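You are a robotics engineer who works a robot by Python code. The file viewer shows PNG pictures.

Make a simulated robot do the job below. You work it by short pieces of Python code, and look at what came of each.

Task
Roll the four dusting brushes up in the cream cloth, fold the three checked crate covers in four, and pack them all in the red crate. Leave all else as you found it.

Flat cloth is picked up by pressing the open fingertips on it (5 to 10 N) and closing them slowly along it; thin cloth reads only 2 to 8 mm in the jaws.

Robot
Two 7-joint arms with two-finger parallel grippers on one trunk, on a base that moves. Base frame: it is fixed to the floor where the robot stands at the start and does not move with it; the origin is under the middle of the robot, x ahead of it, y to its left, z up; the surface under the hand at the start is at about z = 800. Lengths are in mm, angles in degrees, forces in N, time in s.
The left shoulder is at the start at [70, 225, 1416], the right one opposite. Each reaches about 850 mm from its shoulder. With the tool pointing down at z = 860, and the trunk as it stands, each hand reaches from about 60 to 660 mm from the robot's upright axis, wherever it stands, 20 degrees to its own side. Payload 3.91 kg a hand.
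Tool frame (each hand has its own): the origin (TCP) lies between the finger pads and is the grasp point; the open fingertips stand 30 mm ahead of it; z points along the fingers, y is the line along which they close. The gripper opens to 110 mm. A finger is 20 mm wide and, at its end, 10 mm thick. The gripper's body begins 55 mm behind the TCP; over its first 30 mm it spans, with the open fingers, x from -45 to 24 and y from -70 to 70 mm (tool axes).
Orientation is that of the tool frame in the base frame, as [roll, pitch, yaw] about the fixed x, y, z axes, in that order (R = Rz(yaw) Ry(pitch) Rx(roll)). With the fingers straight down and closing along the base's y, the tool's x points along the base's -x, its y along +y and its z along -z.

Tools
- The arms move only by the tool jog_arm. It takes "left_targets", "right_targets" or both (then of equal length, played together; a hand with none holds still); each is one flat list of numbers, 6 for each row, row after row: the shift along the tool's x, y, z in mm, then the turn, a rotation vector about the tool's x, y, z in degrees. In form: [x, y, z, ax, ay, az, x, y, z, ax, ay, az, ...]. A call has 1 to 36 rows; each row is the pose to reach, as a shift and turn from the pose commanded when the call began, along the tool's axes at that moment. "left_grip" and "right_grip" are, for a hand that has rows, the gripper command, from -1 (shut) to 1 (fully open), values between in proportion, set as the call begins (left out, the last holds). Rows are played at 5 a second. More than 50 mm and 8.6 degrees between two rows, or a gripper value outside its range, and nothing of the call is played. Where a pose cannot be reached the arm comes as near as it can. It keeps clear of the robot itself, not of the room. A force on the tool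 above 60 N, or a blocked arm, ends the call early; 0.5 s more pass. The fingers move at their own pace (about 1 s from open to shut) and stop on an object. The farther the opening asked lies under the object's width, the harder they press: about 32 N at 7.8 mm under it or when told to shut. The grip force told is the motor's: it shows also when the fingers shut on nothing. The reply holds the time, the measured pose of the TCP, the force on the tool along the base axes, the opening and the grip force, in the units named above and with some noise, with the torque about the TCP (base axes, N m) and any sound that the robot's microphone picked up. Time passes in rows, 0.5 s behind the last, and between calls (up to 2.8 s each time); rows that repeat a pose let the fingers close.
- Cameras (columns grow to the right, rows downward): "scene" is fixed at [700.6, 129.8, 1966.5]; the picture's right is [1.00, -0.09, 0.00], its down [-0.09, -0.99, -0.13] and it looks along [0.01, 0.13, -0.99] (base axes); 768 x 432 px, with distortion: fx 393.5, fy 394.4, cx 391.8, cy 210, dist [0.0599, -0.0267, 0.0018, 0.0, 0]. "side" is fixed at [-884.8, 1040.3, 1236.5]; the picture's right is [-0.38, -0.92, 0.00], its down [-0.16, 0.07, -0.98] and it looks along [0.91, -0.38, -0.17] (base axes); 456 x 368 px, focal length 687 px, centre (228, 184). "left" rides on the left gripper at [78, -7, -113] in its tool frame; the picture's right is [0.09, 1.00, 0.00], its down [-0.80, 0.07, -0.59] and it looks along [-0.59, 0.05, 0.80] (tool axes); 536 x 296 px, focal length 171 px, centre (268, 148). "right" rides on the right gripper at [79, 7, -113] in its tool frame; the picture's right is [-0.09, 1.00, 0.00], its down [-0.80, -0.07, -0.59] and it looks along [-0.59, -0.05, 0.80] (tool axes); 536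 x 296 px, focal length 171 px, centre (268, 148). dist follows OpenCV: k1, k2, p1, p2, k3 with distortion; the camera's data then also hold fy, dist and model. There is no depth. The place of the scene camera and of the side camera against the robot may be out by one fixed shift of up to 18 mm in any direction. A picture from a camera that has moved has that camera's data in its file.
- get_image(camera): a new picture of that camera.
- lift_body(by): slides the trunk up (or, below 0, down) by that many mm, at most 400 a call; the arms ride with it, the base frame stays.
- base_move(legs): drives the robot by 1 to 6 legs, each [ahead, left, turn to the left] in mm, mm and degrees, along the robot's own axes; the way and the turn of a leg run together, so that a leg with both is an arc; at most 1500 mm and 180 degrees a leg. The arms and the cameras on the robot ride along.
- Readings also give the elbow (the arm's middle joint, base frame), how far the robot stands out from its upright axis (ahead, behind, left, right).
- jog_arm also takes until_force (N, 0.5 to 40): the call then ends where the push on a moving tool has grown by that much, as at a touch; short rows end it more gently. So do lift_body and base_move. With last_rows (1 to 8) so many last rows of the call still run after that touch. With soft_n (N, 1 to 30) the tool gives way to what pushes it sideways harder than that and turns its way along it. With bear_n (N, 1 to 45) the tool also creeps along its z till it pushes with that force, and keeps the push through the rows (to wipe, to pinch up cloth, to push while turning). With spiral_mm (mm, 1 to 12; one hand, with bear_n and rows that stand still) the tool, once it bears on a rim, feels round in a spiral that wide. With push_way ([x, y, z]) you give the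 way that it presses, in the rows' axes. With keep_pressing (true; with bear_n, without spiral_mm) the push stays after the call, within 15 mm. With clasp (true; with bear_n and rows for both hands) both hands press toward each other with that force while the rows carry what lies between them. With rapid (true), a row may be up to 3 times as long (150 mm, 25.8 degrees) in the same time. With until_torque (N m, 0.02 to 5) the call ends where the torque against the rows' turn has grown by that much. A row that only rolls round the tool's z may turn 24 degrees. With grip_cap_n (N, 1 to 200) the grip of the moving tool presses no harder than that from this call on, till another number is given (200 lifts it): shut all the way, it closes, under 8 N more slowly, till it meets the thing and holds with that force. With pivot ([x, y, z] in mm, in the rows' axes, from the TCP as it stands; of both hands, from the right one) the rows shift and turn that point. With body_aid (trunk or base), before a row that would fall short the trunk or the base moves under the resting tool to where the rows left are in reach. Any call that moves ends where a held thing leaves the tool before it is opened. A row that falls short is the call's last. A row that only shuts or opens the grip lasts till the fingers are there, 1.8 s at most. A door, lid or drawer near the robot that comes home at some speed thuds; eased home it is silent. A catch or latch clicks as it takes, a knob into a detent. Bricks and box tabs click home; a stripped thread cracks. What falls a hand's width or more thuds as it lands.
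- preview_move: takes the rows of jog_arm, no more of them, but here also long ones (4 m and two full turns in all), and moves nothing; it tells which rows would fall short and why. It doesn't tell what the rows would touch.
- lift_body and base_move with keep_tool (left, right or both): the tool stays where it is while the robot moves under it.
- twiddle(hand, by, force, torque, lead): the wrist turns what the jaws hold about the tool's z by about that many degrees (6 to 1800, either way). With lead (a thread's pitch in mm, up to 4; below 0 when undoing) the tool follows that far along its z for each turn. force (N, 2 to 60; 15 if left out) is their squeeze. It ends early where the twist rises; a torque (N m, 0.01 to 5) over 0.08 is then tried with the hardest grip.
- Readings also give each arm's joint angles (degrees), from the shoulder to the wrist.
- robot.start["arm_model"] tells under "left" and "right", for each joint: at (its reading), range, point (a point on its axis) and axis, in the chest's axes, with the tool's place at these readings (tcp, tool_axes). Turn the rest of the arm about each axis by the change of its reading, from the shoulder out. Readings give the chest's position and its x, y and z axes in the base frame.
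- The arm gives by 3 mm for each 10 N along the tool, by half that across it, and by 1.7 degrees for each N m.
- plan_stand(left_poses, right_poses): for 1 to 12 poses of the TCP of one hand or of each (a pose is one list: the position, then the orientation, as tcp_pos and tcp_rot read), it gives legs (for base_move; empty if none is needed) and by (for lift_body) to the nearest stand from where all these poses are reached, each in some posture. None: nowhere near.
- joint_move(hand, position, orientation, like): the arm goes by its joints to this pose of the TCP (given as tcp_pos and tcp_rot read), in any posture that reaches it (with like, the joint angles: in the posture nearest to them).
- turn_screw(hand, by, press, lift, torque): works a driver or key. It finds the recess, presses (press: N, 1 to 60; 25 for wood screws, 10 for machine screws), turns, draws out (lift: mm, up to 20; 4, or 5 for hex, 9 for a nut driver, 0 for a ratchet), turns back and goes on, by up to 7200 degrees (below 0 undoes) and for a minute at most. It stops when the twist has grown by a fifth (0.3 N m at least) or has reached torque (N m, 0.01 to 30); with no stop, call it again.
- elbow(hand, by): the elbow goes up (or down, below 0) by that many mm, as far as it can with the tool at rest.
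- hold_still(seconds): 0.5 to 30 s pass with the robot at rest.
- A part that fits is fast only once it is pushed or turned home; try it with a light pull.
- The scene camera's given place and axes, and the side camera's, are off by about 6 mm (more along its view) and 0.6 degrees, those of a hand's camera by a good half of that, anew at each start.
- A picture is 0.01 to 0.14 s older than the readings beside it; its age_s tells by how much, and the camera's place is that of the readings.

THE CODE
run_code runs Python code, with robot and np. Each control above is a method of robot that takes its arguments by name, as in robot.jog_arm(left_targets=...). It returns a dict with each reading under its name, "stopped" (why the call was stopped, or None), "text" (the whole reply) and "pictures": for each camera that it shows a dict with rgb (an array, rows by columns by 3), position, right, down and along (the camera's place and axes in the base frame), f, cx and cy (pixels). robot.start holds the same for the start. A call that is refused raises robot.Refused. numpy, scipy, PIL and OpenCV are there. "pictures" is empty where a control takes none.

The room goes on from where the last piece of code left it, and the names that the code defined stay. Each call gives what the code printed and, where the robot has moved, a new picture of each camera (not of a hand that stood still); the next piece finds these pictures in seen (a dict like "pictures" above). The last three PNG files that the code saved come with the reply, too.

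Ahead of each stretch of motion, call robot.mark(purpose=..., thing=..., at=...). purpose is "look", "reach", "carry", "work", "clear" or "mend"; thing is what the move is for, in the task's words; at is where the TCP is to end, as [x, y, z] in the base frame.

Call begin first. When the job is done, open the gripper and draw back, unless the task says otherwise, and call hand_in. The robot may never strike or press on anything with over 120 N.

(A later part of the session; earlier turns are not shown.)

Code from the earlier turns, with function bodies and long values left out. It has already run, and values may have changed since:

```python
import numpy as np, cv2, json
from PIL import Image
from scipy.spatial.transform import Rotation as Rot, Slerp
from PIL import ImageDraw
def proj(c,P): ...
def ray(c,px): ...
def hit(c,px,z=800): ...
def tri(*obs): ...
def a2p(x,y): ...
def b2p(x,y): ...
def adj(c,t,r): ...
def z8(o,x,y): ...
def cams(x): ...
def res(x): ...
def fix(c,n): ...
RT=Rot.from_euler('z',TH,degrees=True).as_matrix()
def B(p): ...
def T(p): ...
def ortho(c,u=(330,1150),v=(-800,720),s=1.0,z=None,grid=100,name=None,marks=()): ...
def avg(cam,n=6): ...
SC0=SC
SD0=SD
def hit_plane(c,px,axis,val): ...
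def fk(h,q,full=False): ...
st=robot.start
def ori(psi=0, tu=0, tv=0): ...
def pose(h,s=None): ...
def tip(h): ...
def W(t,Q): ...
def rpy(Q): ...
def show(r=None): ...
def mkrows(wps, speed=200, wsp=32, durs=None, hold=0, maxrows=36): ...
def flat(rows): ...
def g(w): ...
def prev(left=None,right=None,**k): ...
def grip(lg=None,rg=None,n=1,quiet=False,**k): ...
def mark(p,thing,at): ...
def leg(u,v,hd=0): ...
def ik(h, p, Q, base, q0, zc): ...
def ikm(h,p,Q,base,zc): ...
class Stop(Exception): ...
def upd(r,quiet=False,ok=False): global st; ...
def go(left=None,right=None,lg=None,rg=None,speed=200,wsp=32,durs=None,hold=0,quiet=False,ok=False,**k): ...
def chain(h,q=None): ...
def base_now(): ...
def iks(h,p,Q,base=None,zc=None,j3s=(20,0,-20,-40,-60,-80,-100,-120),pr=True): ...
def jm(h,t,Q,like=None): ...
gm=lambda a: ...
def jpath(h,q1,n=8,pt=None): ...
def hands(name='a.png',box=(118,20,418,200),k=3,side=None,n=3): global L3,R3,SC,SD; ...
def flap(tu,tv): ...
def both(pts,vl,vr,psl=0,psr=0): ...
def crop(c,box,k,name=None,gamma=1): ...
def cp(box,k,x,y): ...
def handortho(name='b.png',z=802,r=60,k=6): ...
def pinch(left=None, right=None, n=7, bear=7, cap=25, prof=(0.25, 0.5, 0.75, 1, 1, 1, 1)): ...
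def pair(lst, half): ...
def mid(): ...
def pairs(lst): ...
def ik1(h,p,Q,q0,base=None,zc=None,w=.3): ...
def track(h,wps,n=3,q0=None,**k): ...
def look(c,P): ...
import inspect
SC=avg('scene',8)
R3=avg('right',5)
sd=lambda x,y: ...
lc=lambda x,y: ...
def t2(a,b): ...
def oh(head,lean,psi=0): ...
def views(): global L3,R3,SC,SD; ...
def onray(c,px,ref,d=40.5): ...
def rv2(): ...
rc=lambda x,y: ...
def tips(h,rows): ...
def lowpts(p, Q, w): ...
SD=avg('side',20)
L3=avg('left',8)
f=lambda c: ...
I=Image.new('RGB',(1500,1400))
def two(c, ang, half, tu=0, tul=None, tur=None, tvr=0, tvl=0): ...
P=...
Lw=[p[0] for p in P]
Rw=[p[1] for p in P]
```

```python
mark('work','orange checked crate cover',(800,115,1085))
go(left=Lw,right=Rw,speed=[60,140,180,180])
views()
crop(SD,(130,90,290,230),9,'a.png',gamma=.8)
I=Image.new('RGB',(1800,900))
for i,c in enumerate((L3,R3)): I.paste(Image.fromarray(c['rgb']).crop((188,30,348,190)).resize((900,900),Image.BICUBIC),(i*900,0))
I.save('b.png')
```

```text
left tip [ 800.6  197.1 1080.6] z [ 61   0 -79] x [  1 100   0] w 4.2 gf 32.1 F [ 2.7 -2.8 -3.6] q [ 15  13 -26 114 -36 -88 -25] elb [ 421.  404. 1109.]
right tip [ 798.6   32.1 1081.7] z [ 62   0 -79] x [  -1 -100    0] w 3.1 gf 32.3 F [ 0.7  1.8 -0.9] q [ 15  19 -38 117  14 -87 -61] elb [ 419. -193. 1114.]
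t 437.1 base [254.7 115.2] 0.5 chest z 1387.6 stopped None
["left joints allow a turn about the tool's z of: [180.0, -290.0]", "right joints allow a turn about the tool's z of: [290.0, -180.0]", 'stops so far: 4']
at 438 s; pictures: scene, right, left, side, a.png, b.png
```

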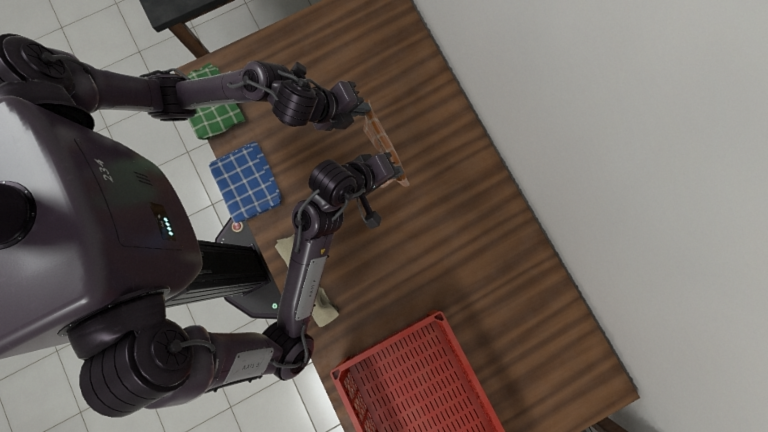

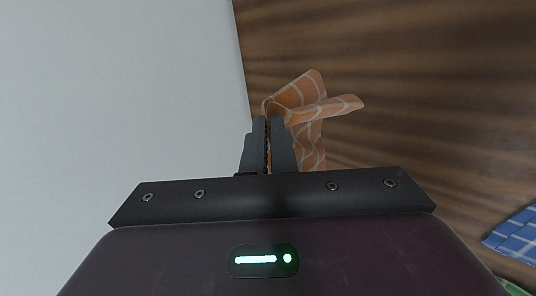

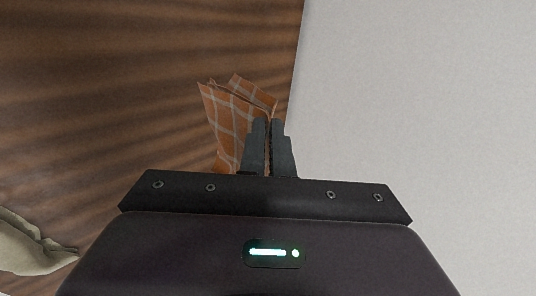

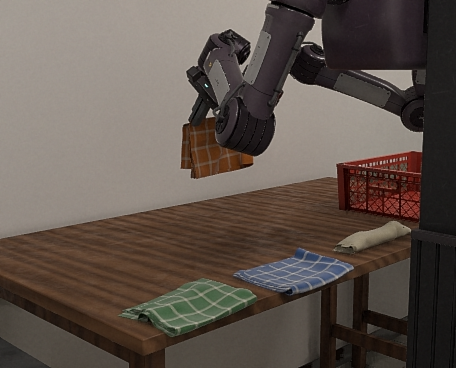

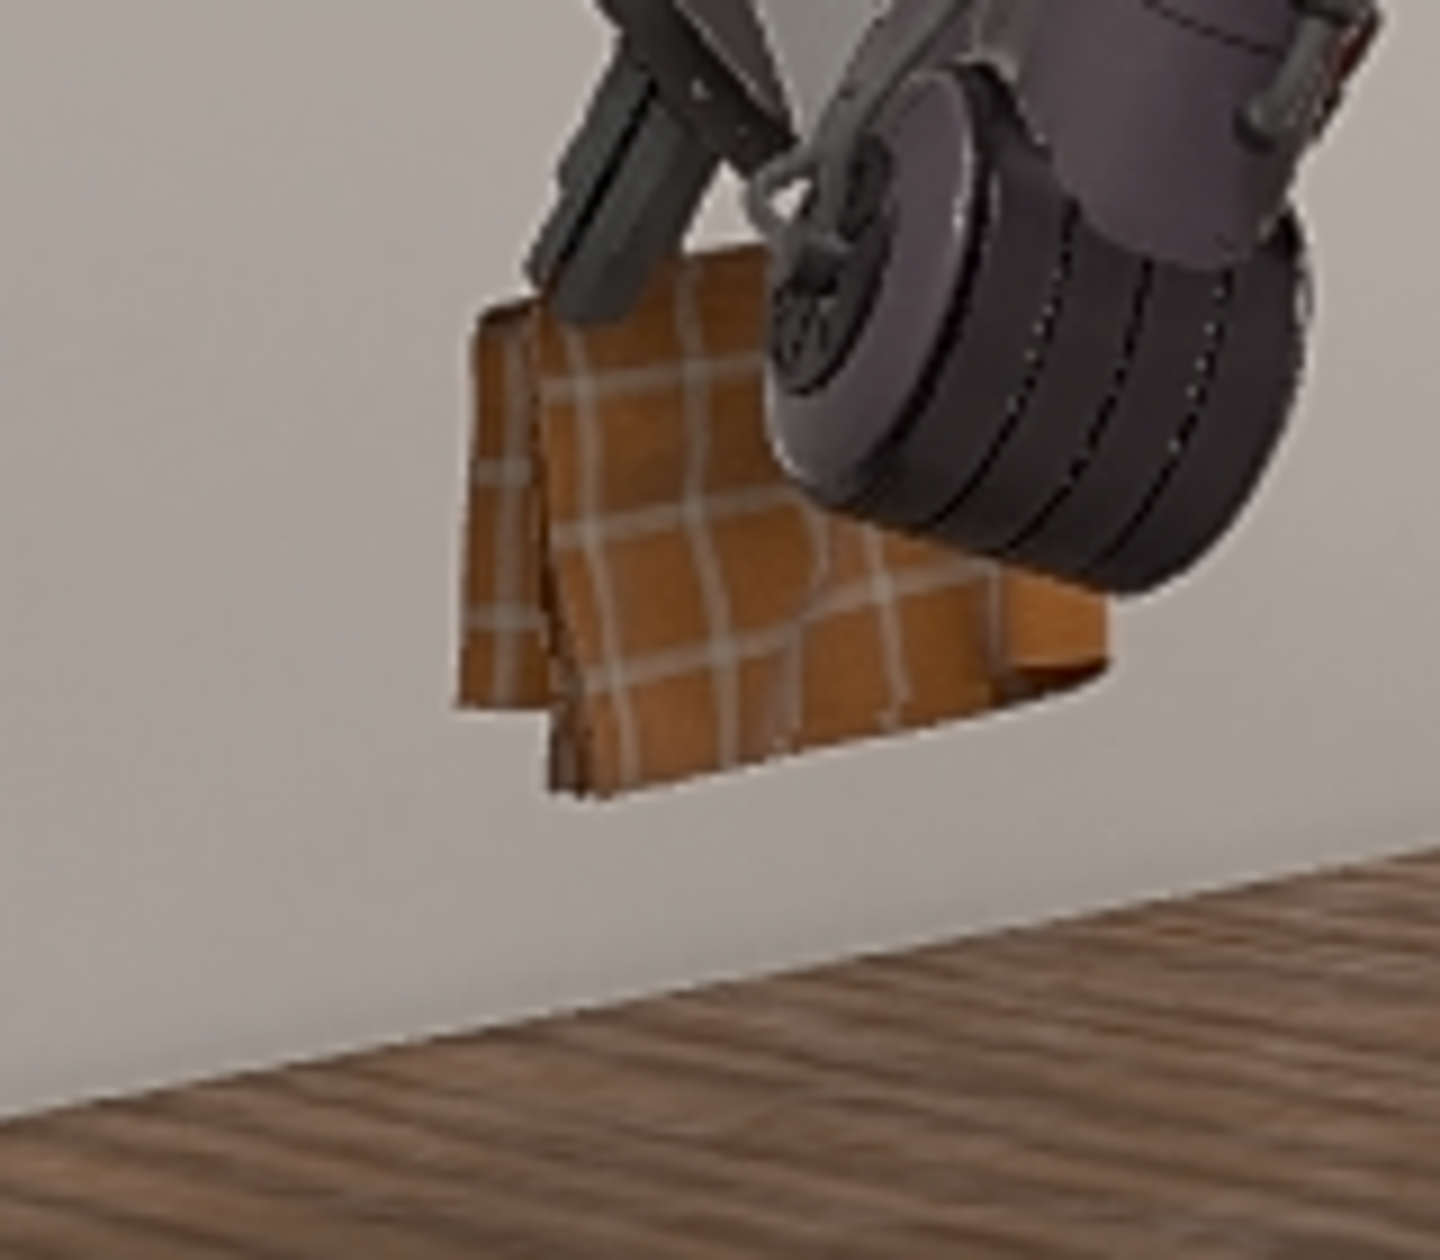

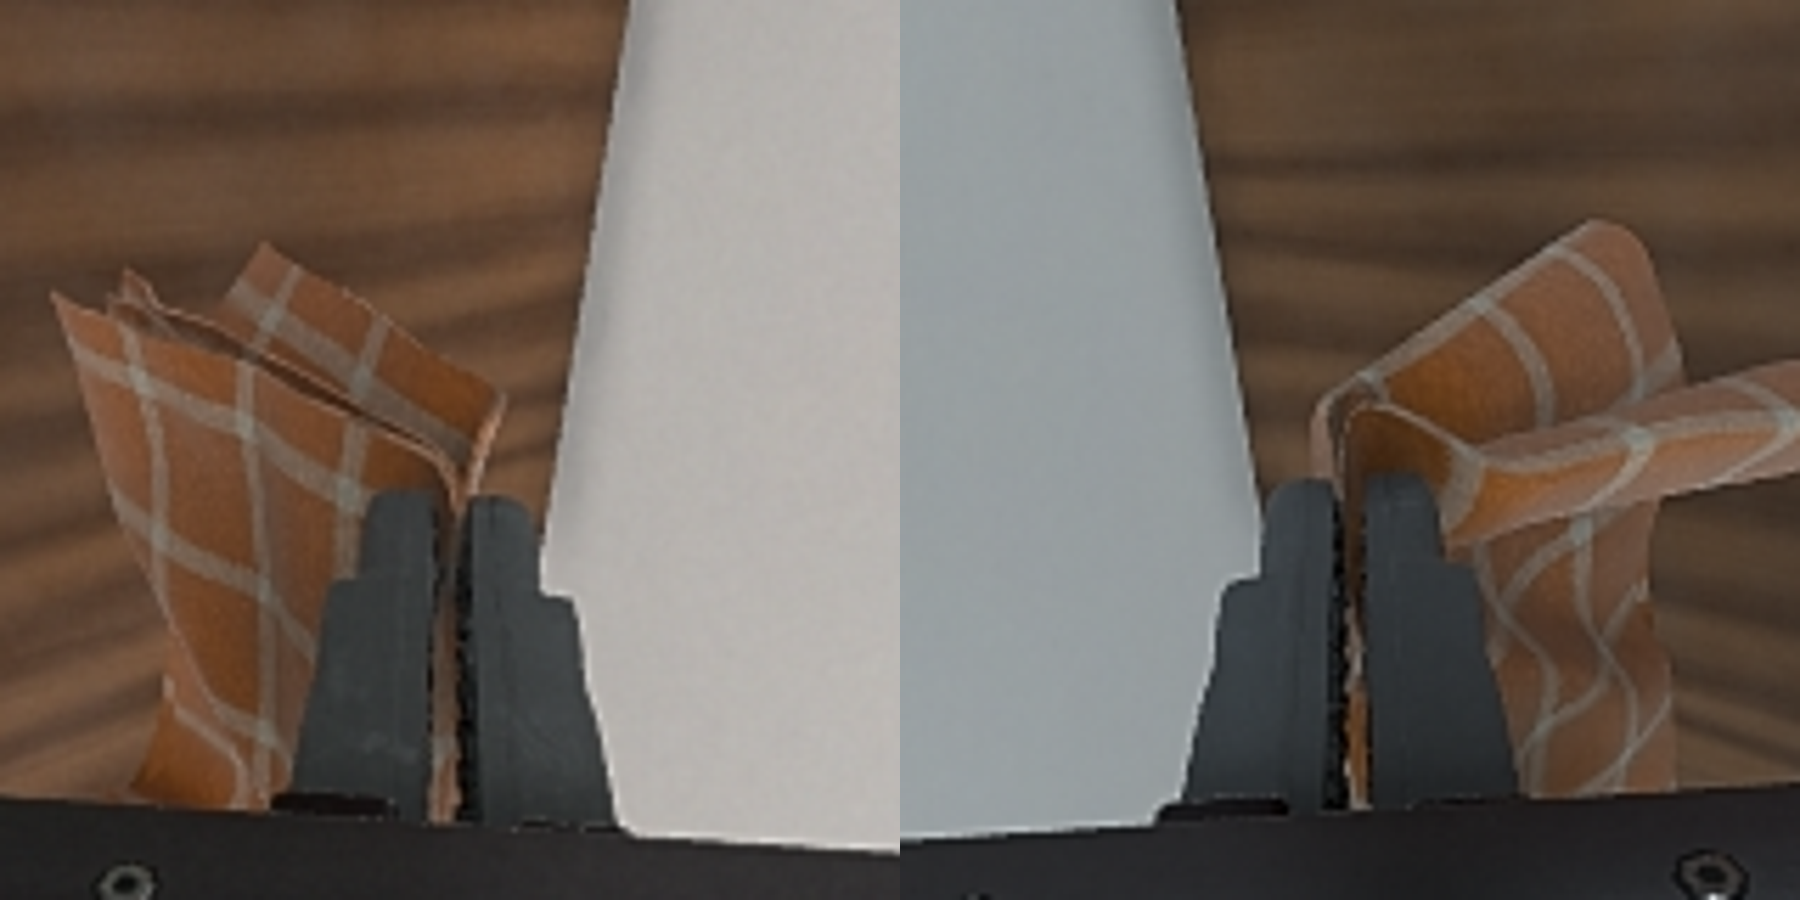

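```python
s9=lambda x,y:(130+x/9,90+y/9)
l9=lambda x,y:(188+x/5.625,30+y/5.625)
Image.fromarray(R3['rgb']).crop((240,50,390,180)).resize((1200,1040),Image.BICUBIC).save('b.png')
print('near L corner',t2((L3,l9(50,290)),(SD,s9(600,797))),'inner',t2((L3,l9(125,268)),(SD,s9(553,793))),'far L',t2((L3,l9(265,242)),(SD,s9(457,708))))
print('tube',t2((R3,(365,104)),(SD,s9(1110,663))),t2((R3,(355,94)),(SD,s9(1110,663))))
for v in (5,12,20):print(v,hit_plane(R3,(365,104),1,v).round(),hit_plane(R3,(354,94),1,v).round(),hit_plane(R3,(317,70),1,v).round(),hit_plane(R3,(293,112),1,v).round())
crop(SC,(340,80,430,210),9,'a.png',gamma=.8)
```

```text
near L corner (array([782., 202., 946.]), array([0.8, 0.8])) inner (array([801., 204., 945.]), array([2., 2.])) far L (array([829., 214., 966.]), array([1.6, 1.6]))
tube (array([742.,  44., 970.]), array([1.4, 1.4])) (array([754.,  33., 968.]), array([0.2, 0.2]))
5 [ 726.    5. 1063.] [ 738.    5. 1047.] [798.   5. 984.] [ 763.    5. 1096.]
12 [ 729.   12. 1046.] [ 742.   12. 1027.] [811.  12. 956.] [ 771.   12. 1083.]
20 [ 732.   20. 1026.] [ 747.   20. 1005.] [826.  20. 924.] [ 780.   20. 1068.]
at 438 s; pictures: b.png, a.png
```

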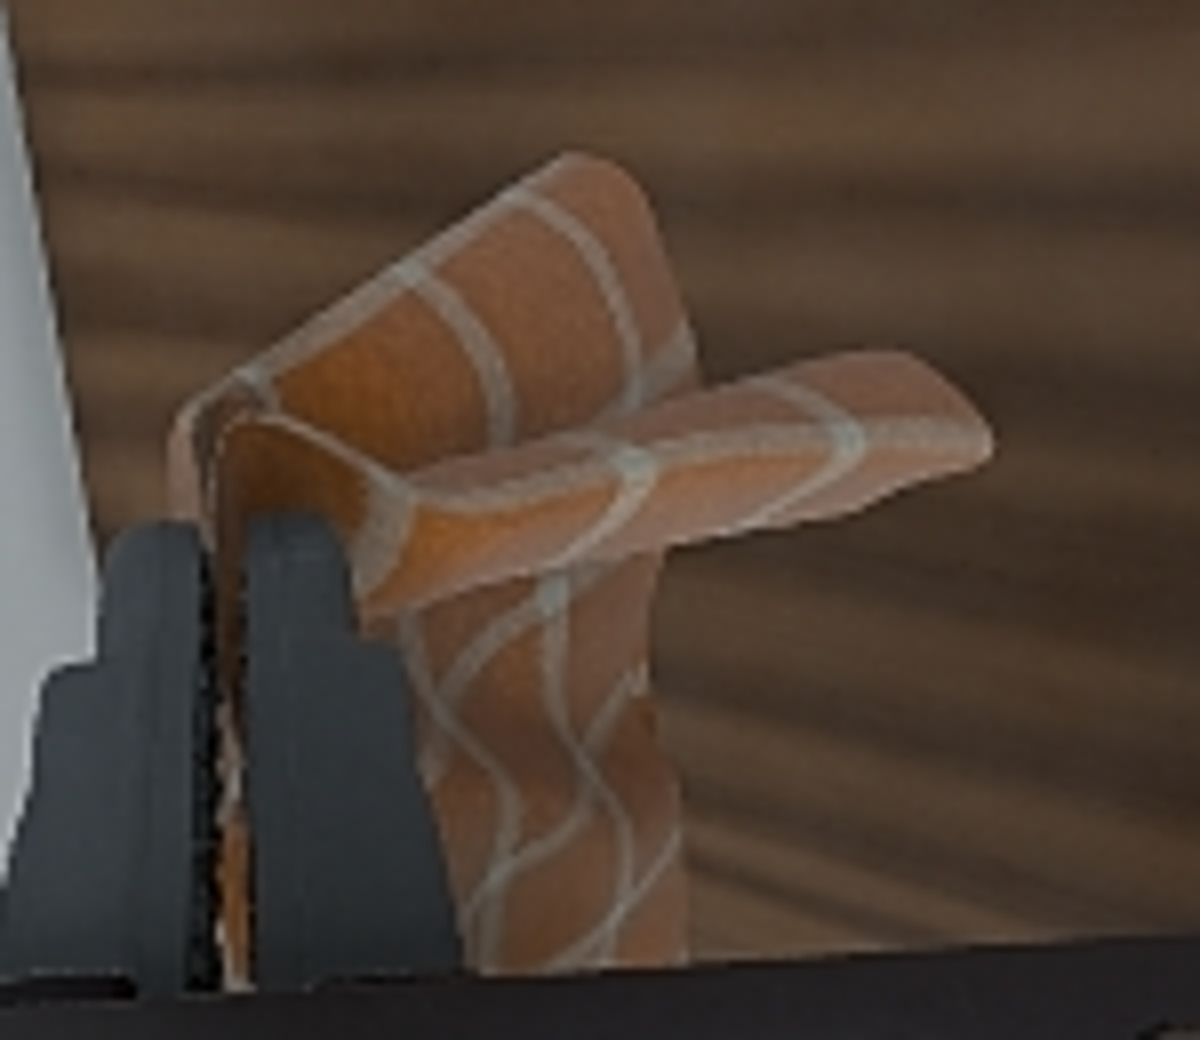

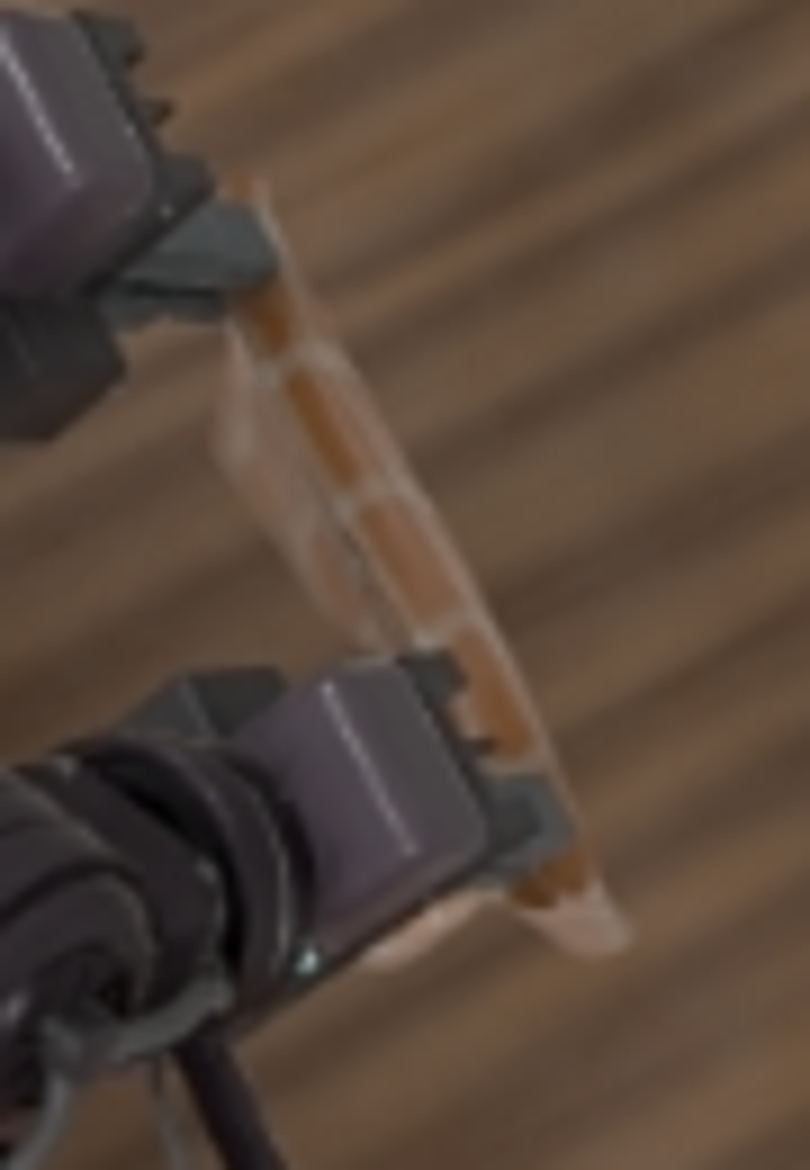

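```python
def ohh(head,psi,tu,tv=0): return Rot.from_euler('z',head,degrees=True).as_matrix()@ori(psi,tu,tv)
Lw=[W((812,197,1085),ori(-90,56))];Rw=[W((812,33,1085),ohh(22,100,58,-14))]
track('right',Rw,2)
mark('work','orange checked crate cover',(812,115,1085))
go(left=Lw,right=Rw)
def look2():
    views()
    crop(SD,(130,90,290,230),7,'a.png',gamma=.8)
    I=Image.new('RGB',(1800,900))
    I.paste(Image.fromarray(L3['rgb']).crop((148,10,328,190)).resize((900,900),Image.BICUBIC),(0,0))
    I.paste(Image.fromarray(R3['rgb']).crop((228,10,408,190)).resize((900,900),Image.BICUBIC),(900,0))
    I.save('b.png')
look2()
```

```text
r [ 19  30 -48 118  16 -75 -61] 0.0 [ 428. -247. 1139.]
r [ 24  39 -62 118  29 -62 -71] 0.0 [ 438. -284. 1168.]
left tip [ 812.4  197.2 1084.8] z [ 83   0 -56] x [  0 100   0] w 4.2 gf 31.9 F [ 0.7 -4.6 -0.6] q [ 50  43 -80 118  -6 -74  -2] elb [ 507.  535. 1243.]
right tip [ 812.2   32.9 1085. ] z [ 85   9 -51] x [ 26 -93  27] w 3.1 gf 31.7 F [-0.2  3.8  0.4] q [ 28  42 -66 120  27 -63 -65] elb [ 447. -295. 1185.]
t 439.3 base [254.7 115.2] 0.5 chest z 1387.6 stopped None
["left joints allow a turn about the tool's z of: [280.0, -250.0]", "right joints allow a turn about the tool's z of: [160.0, -240.0]", 'stops so far: 4']
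at 440 s; pictures: scene, right, left, side, a.png, b.png
```

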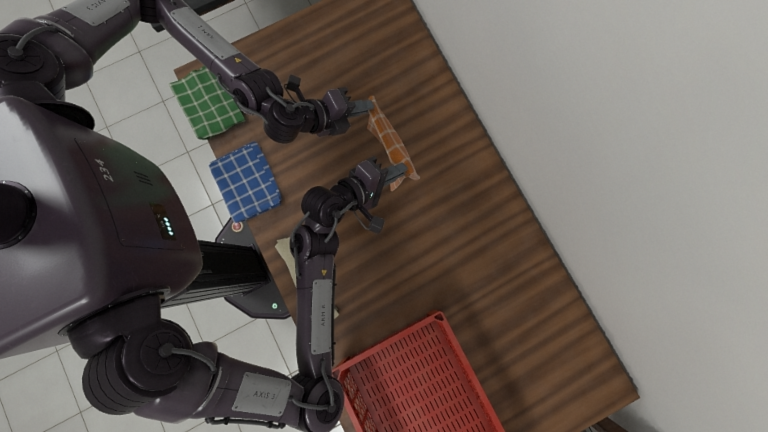

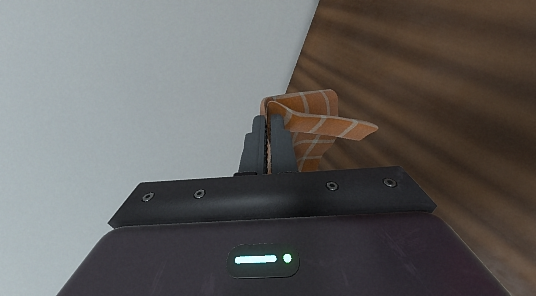

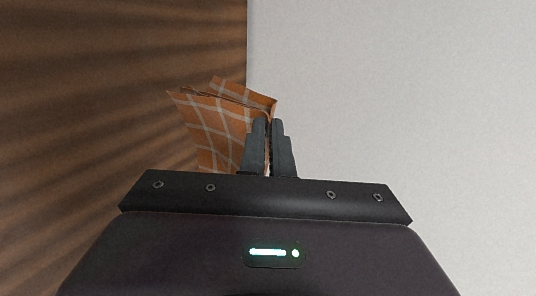

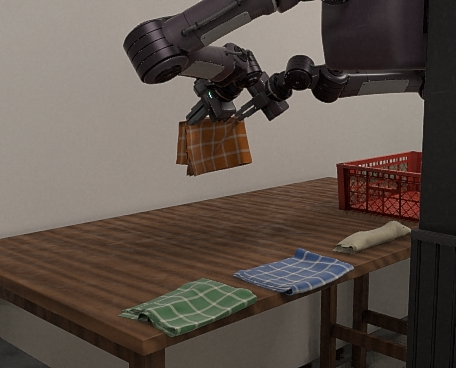

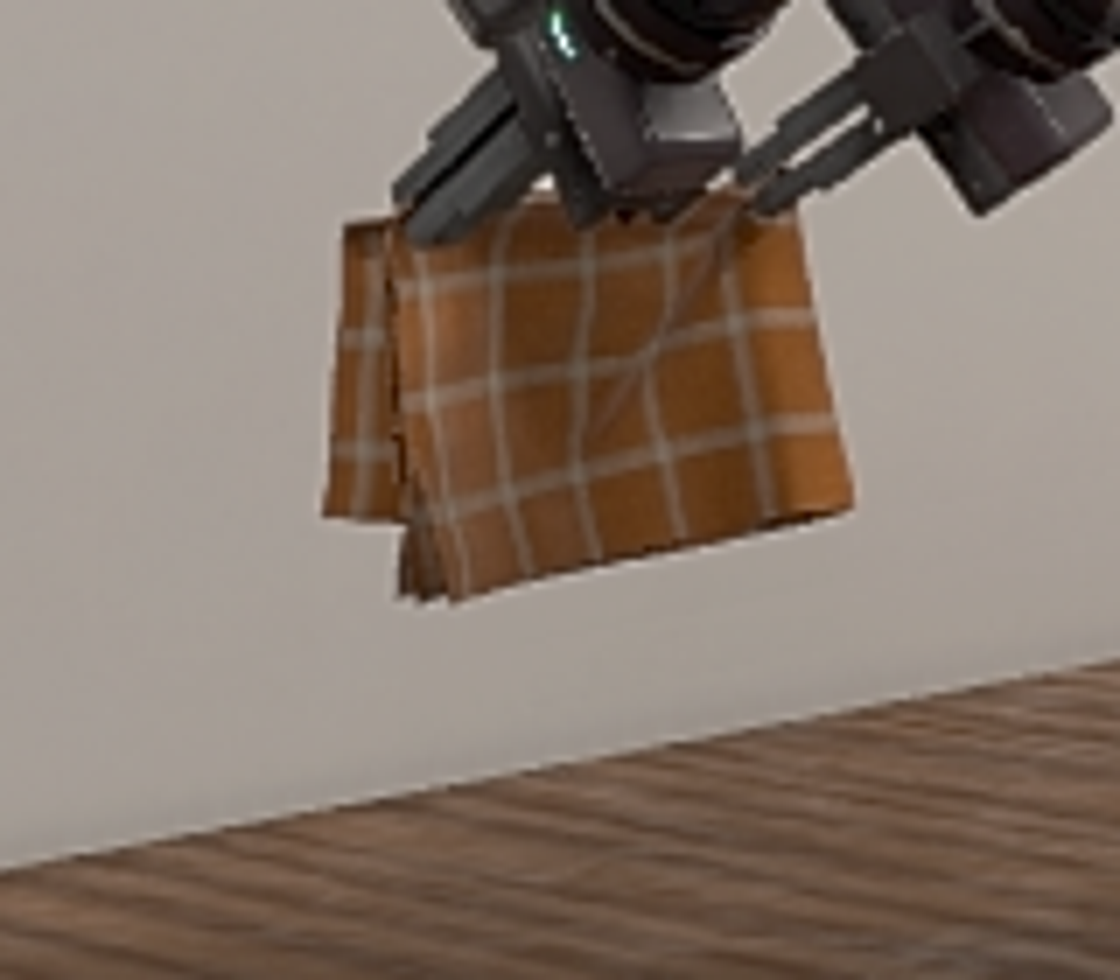

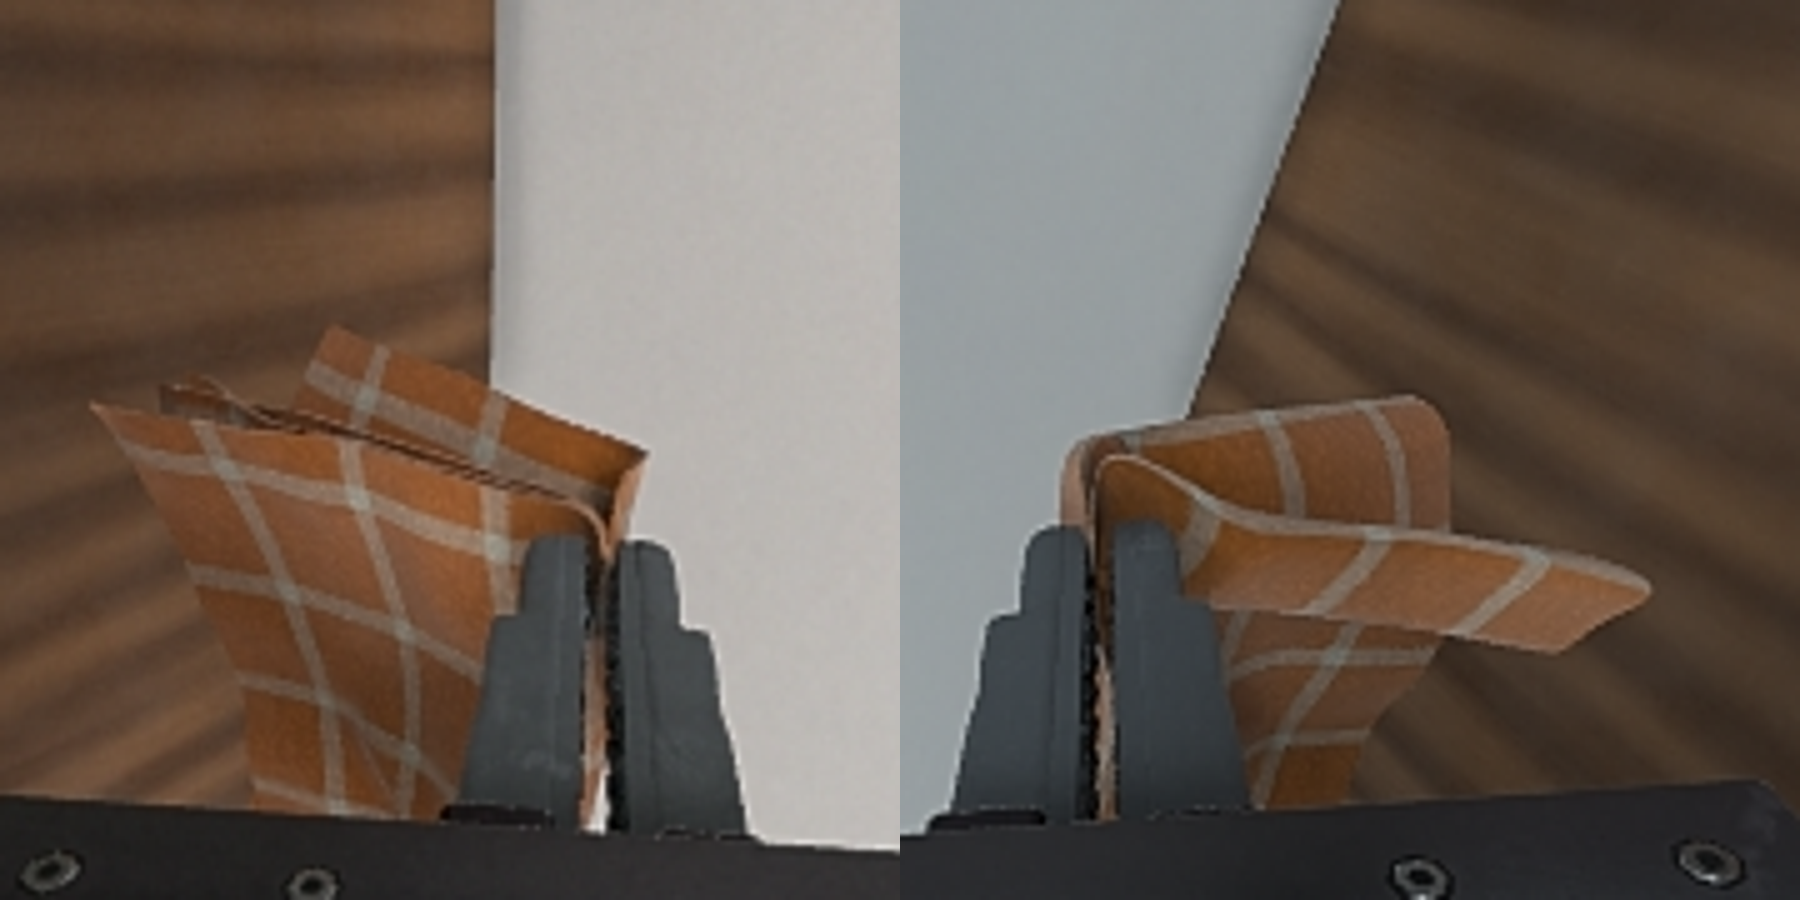

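```python
s7=lambda x,y:(130+x/7,90+y/7)
r5=lambda x,y:(228+(x-900)/5,10+y/5);l5=lambda x,y:(148+x/5,10+y/5)
print('tip',t2((R3,r5(1650,587)),(SD,s7(855,508))),'last stripe',t2((R3,r5(1535,553)),(SD,s7(838,423))),t2((R3,r5(1378,533)),(SD,s7(818,317))))
print('bend',t2((R3,r5(1557,652)),(SD,s7(800,515))),t2((R3,r5(1557,652)),(SD,s7(775,522))))
print('L',t2((L3,l5(90,402)),(SD,s7(452,603))),t2((L3,l5(335,325)),(SD,s7(323,515))),t2((L3,l5(160,388)),(SD,s7(400,598))))
for v in (0,10,20):print(hit_plane(R3,r5(1430,400),1,v).round())
```

```text
tip (array([772.,  17., 967.]), array([1., 1.])) last stripe (array([785.,  14., 997.]), array([0.2, 0.2])) (array([ 796.,   14., 1036.]), array([0.2, 0.2]))
bend (array([778.,  41., 966.]), array([0.1, 0.1])) (array([782.,  46., 962.]), array([3.2, 3.2]))
L (array([793., 200., 950.]), array([0.8, 0.8])) (array([844., 215., 978.]), array([1.4, 1.4])) (array([814., 201., 950.]), array([2.4, 2.4]))
[ 823.    0. 1001.]
[844.  10. 970.]
[866.  20. 938.]
at 440 s; pictures: none, as the robot has not moved
```

```python
I=Image.new('RGB',(1800,1300))
I.paste(Image.fromarray(SD0['rgb']).resize((912,736),Image.BICUBIC),(0,0))
for i,h in enumerate(('left','right')):
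    I.paste(Image.fromarray(robot.start['pictures'][h]['rgb']).resize((888,490),Image.BICUBIC),(912,i*495))
D=ImageDraw.Draw(I)
for p in [(340,-928,1150),(340,-928,800),(145,-778,100),(420,-700,400)]:
    q=proj(SD0,B(np.array(p,float)))[0]*2;D.ellipse([q[0]-5,q[1]-5,q[0]+5,q[1]+5],outline='yellow');print(p,q/2)
I.save('a.png')
print(st['text'][-900:])
```

```text
(340, -928, 1150) [570.3  86. ]
(340, -928, 800) [560.7 199. ]
(145, -778, 100) [590.6 447.7]
(420, -700, 400) [494.9 333. ]
ist_force: [2.4, -4.0, -0.6]
left_torque: [0.17, 0.34, 0.59]
left_grip_width: 4.2
left_grasp_force: 31.9
left_joint angles: [50.5, 43.3, -80.0, 118.1, -5.5, -74.3, -2.1]
left_elbow: [271.0, 686.0, 1243.0]
right_tcp_pos: [718.5, 321.5, 1100.4]
right_tcp_rot: [-122.3, -15.7, -52.5]
right_wrist_force: [-1.6, 3.5, 0.4]
right_torque: [-0.23, 0.07, -0.16]
right_grip_width: 3.1
right_grasp_force: 31.7
right_joint angles: [27.9, 42.3, -65.7, 119.6, 27.4, -62.9, -65.3]
right_elbow: [525.0, -107.0, 1185.0]
left joints allow a turn about the tool's z of: [280.0, -250.0]
right joints allow a turn about the tool's z of: [160.0, -240.0]
trunk travel left (down, up): [-883.0, 57.0]
robot x, y, heading: [193.3, 201.9, 22.4]
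stands out: [560.0, 260.0, 480.0, 490.0]
chest position: [200.5, 207.3, 1387.6]
chest axes: [[0.9259, 0.3778, -0.0038], [-0.3778, 0.9259, 0.0], [0.0035, 0.0014, 1.0]]
stops so far: 4
at 440 s; pictures: a.png
```

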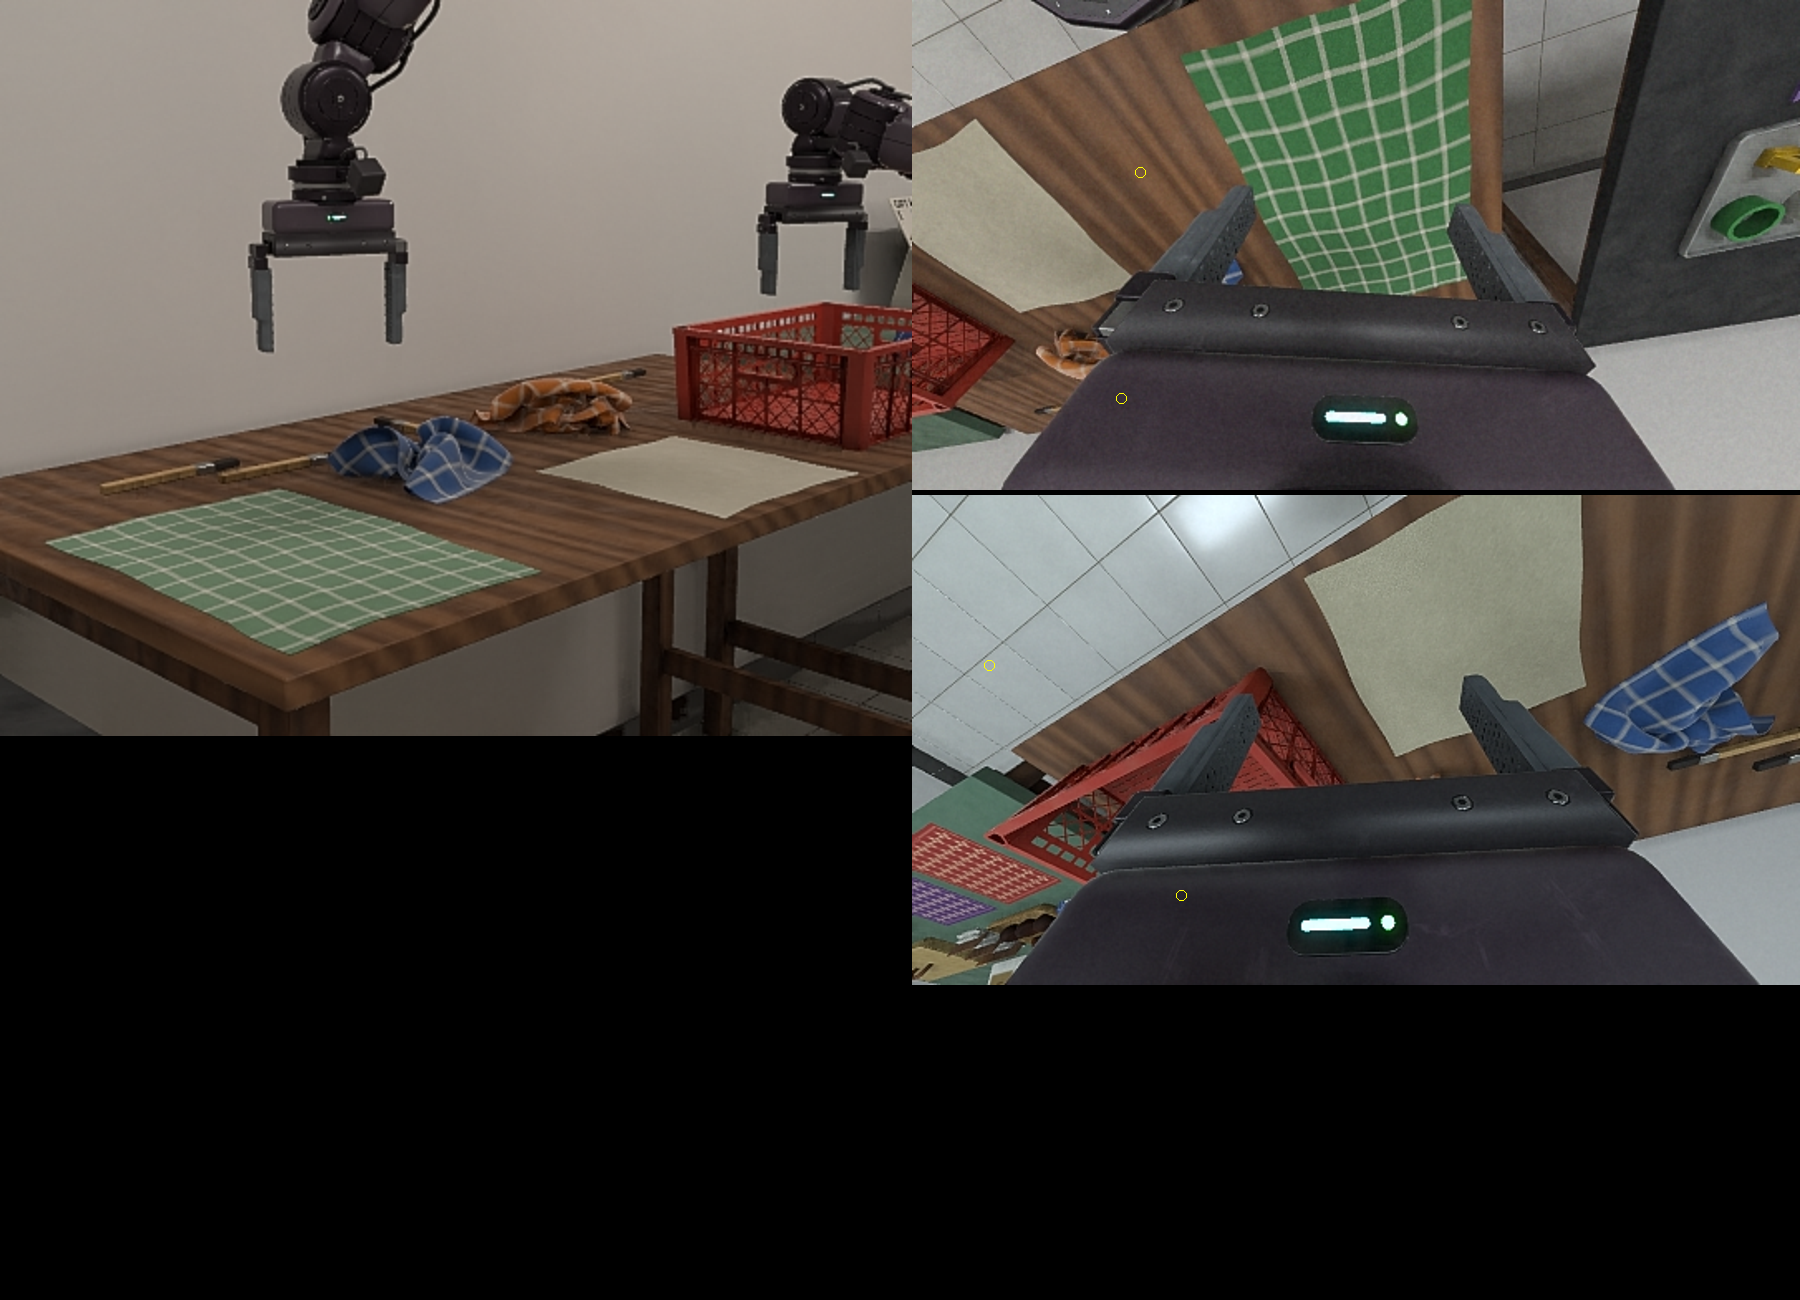

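```python
mark('carry','orange checked crate cover',(700,-500,1085))
upd(robot.base_move(legs=[leg(143,-502,0)]))
views()
I=Image.new('RGB',(1608,1776))
for i,c in enumerate((L3,R3)): I.paste(Image.fromarray(c['rgb']).resize((1608,888),Image.BICUBIC),(0,i*888))
D=ImageDraw.Draw(I)
for i,c in enumerate((L3,R3)):
    for z,(u0,u1,v0,v1) in ((932,(451,736,-314,-722)),(806,(458,730,-320,-716))):
        for a,b in (((u0,v0),(u1,v0)),((u1,v0),(u1,v1)),((u1,v1),(u0,v1)),((u0,v1),(u0,v0))):
            P=np.array([[*(np.array(a)+(np.array(b)-np.array(a))*s),z] for s in np.linspace(0,1,25)]);q,d=proj(c,P@RT.T)
            for x,dd in zip(q,d):
                if dd>10 and 0<x[1]<296:D.ellipse([x[0]*3-2,x[1]*3-2+i*888,x[0]*3+2,x[1]*3+2+i*888],fill='yellow' if z>900 else 'cyan')
I.save('b.png')
```

```text
left tip [ 698.1 -421.  1084.8] z [ 83   0 -56] x [  0 100   0] w 4.2 gf 32.5 F [ 3.7 -4.8 -0.8] q [ 50  43 -80 118  -6 -74  -2] elb [ 394.  -80. 1242.]
right tip [ 696.8 -585.7 1085.1] z [ 85   9 -51] x [ 25 -93  27] w 3.1 gf 32.0 F [ 1.9  4.  -1. ] q [ 28  42 -66 120  27 -63 -65] elb [ 331. -909. 1184.]
t 443.5 base [ 140.9 -495.5] 0.0 chest z 1387.6 stopped None
['stops so far: 4']
at 444 s; pictures: scene, right, left, side, b.png
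```

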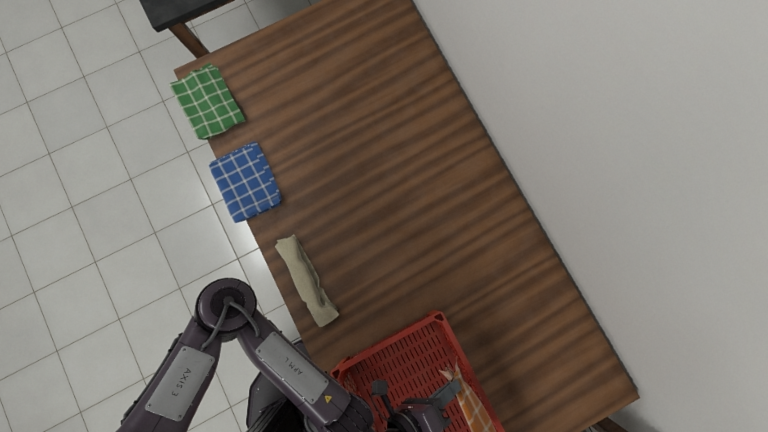

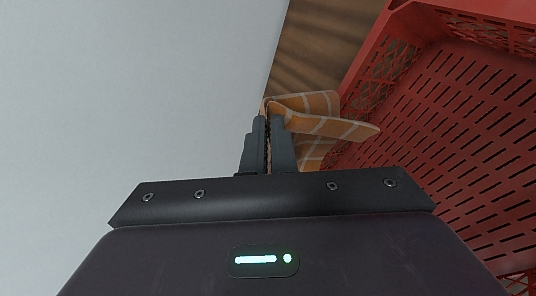

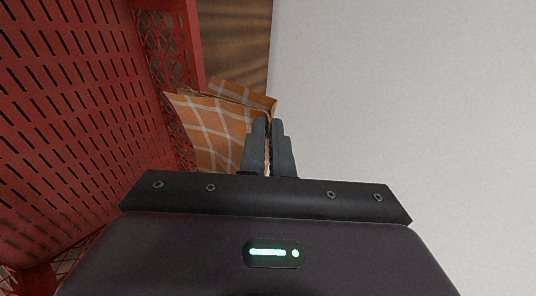

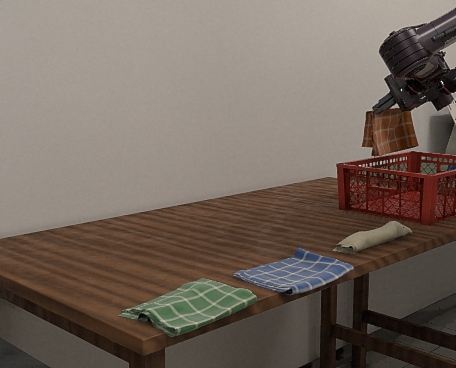

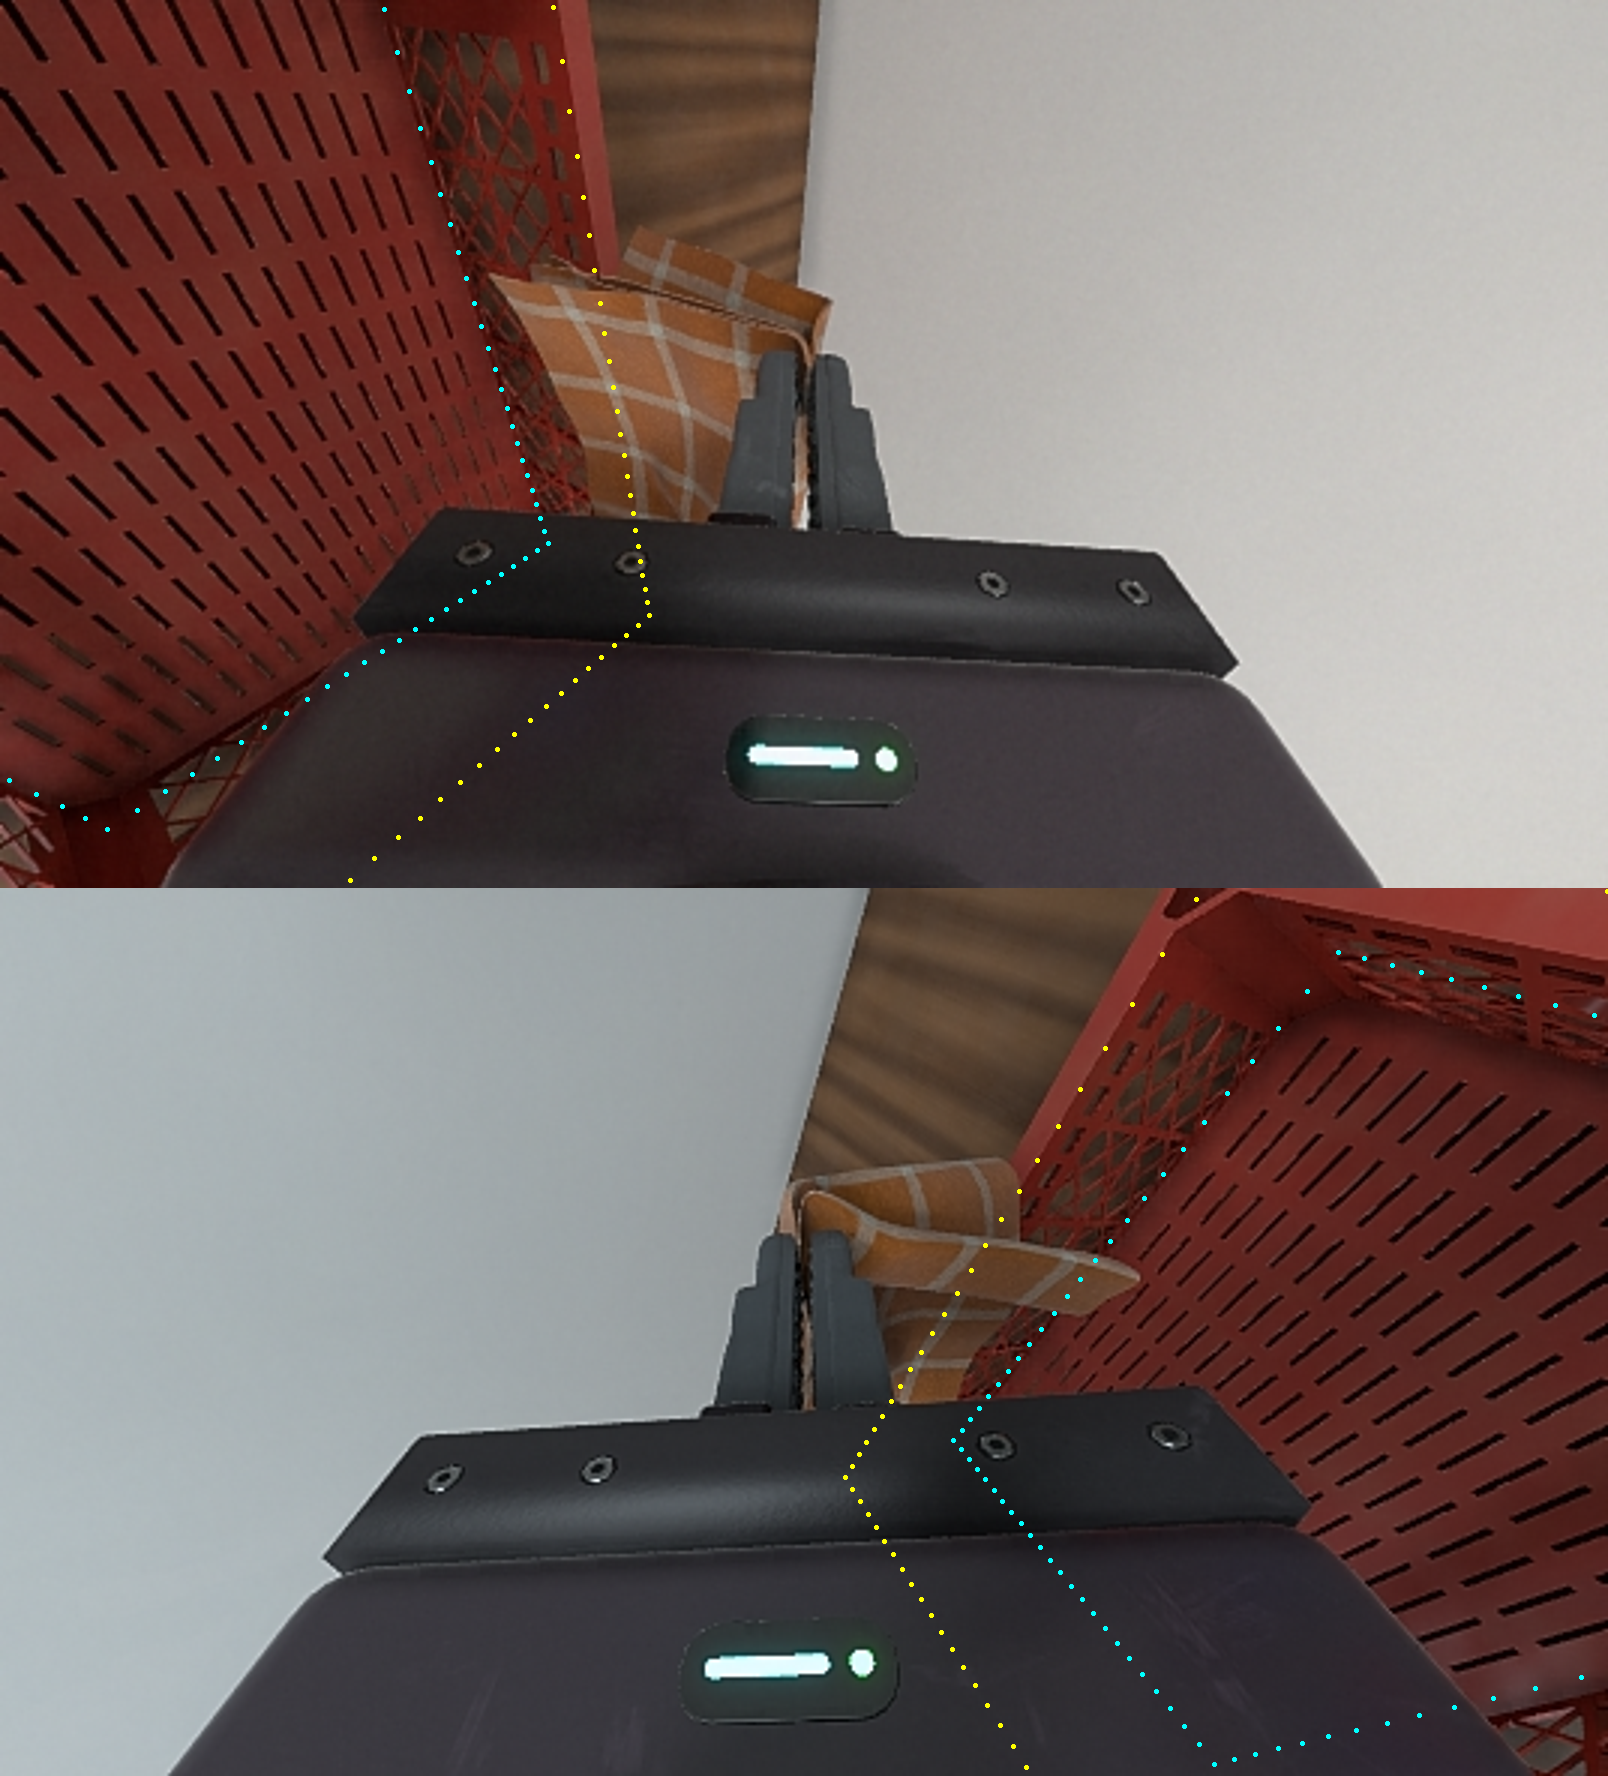

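```python
for p in [(1270,895),(1420,922),(1600,958)]: print('rim',T(hit(R3,(p[0]/3,(p[1]-888)/3),932)).round())
for p in [(1360,1002),(1480,1035),(1600,1068)]: print('floor',T(hit(R3,(p[0]/3,(p[1]-888)/3),806)).round())
# floor height: match left and right views
best=[]
for z in range(796,822,1):
    a=np.array(ortho(L3,(520,660),(-640,-440),2,z=z,grid=0).convert('L'),float);b=np.array(ortho(R3,(520,660),(-640,-440),2,z=z,grid=0).convert('L'),float)
    a-=cv2.GaussianBlur(a,(0,0),8);b-=cv2.GaussianBlur(b,(0,0),8)
    best.append((round(float((a*b).sum()/np.sqrt((a*a).sum()*(b*b).sum())),2),z))
print(best)
I=Image.new('RGB',(1840,1400))
I.paste(ortho(L3,(430,760),(-750,-290),2,z=806,grid=50),(0,0));I.paste(ortho(R3,(430,760),(-750,-290),2,z=806,grid=50),(920,0));I.paste(ortho(SC,(430,760),(-750,-290),2,z=806,grid=50),(0,680));I.save('b.png')
```

```text
rim [ 713. -710.  932.]
rim [ 670. -711.  932.]
rim [ 632. -711.  932.]
floor [ 708. -701.  806.]
floor [ 662. -702.  806.]
floor [ 625. -702.  806.]
[(-0.17, 796), (-0.16, 797), (-0.15, 798), (-0.13, 799), (-0.11, 800), (-0.1, 801), (-0.08, 802), (-0.07, 803), (-0.06, 804), (-0.04, 805), (-0.03, 806), (-0.02, 807), (-0.01, 808), (0.0, 809), (0.01, 810), (0.02, 811), (0.04, 812), (0.05, 813), (0.06, 814), (0.07, 815), (0.09, 816), (0.1, 817), (0.11, 818), (0.12, 819), (0.13, 820), (0.14, 821)]
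at 444 s; pictures: b.png
```

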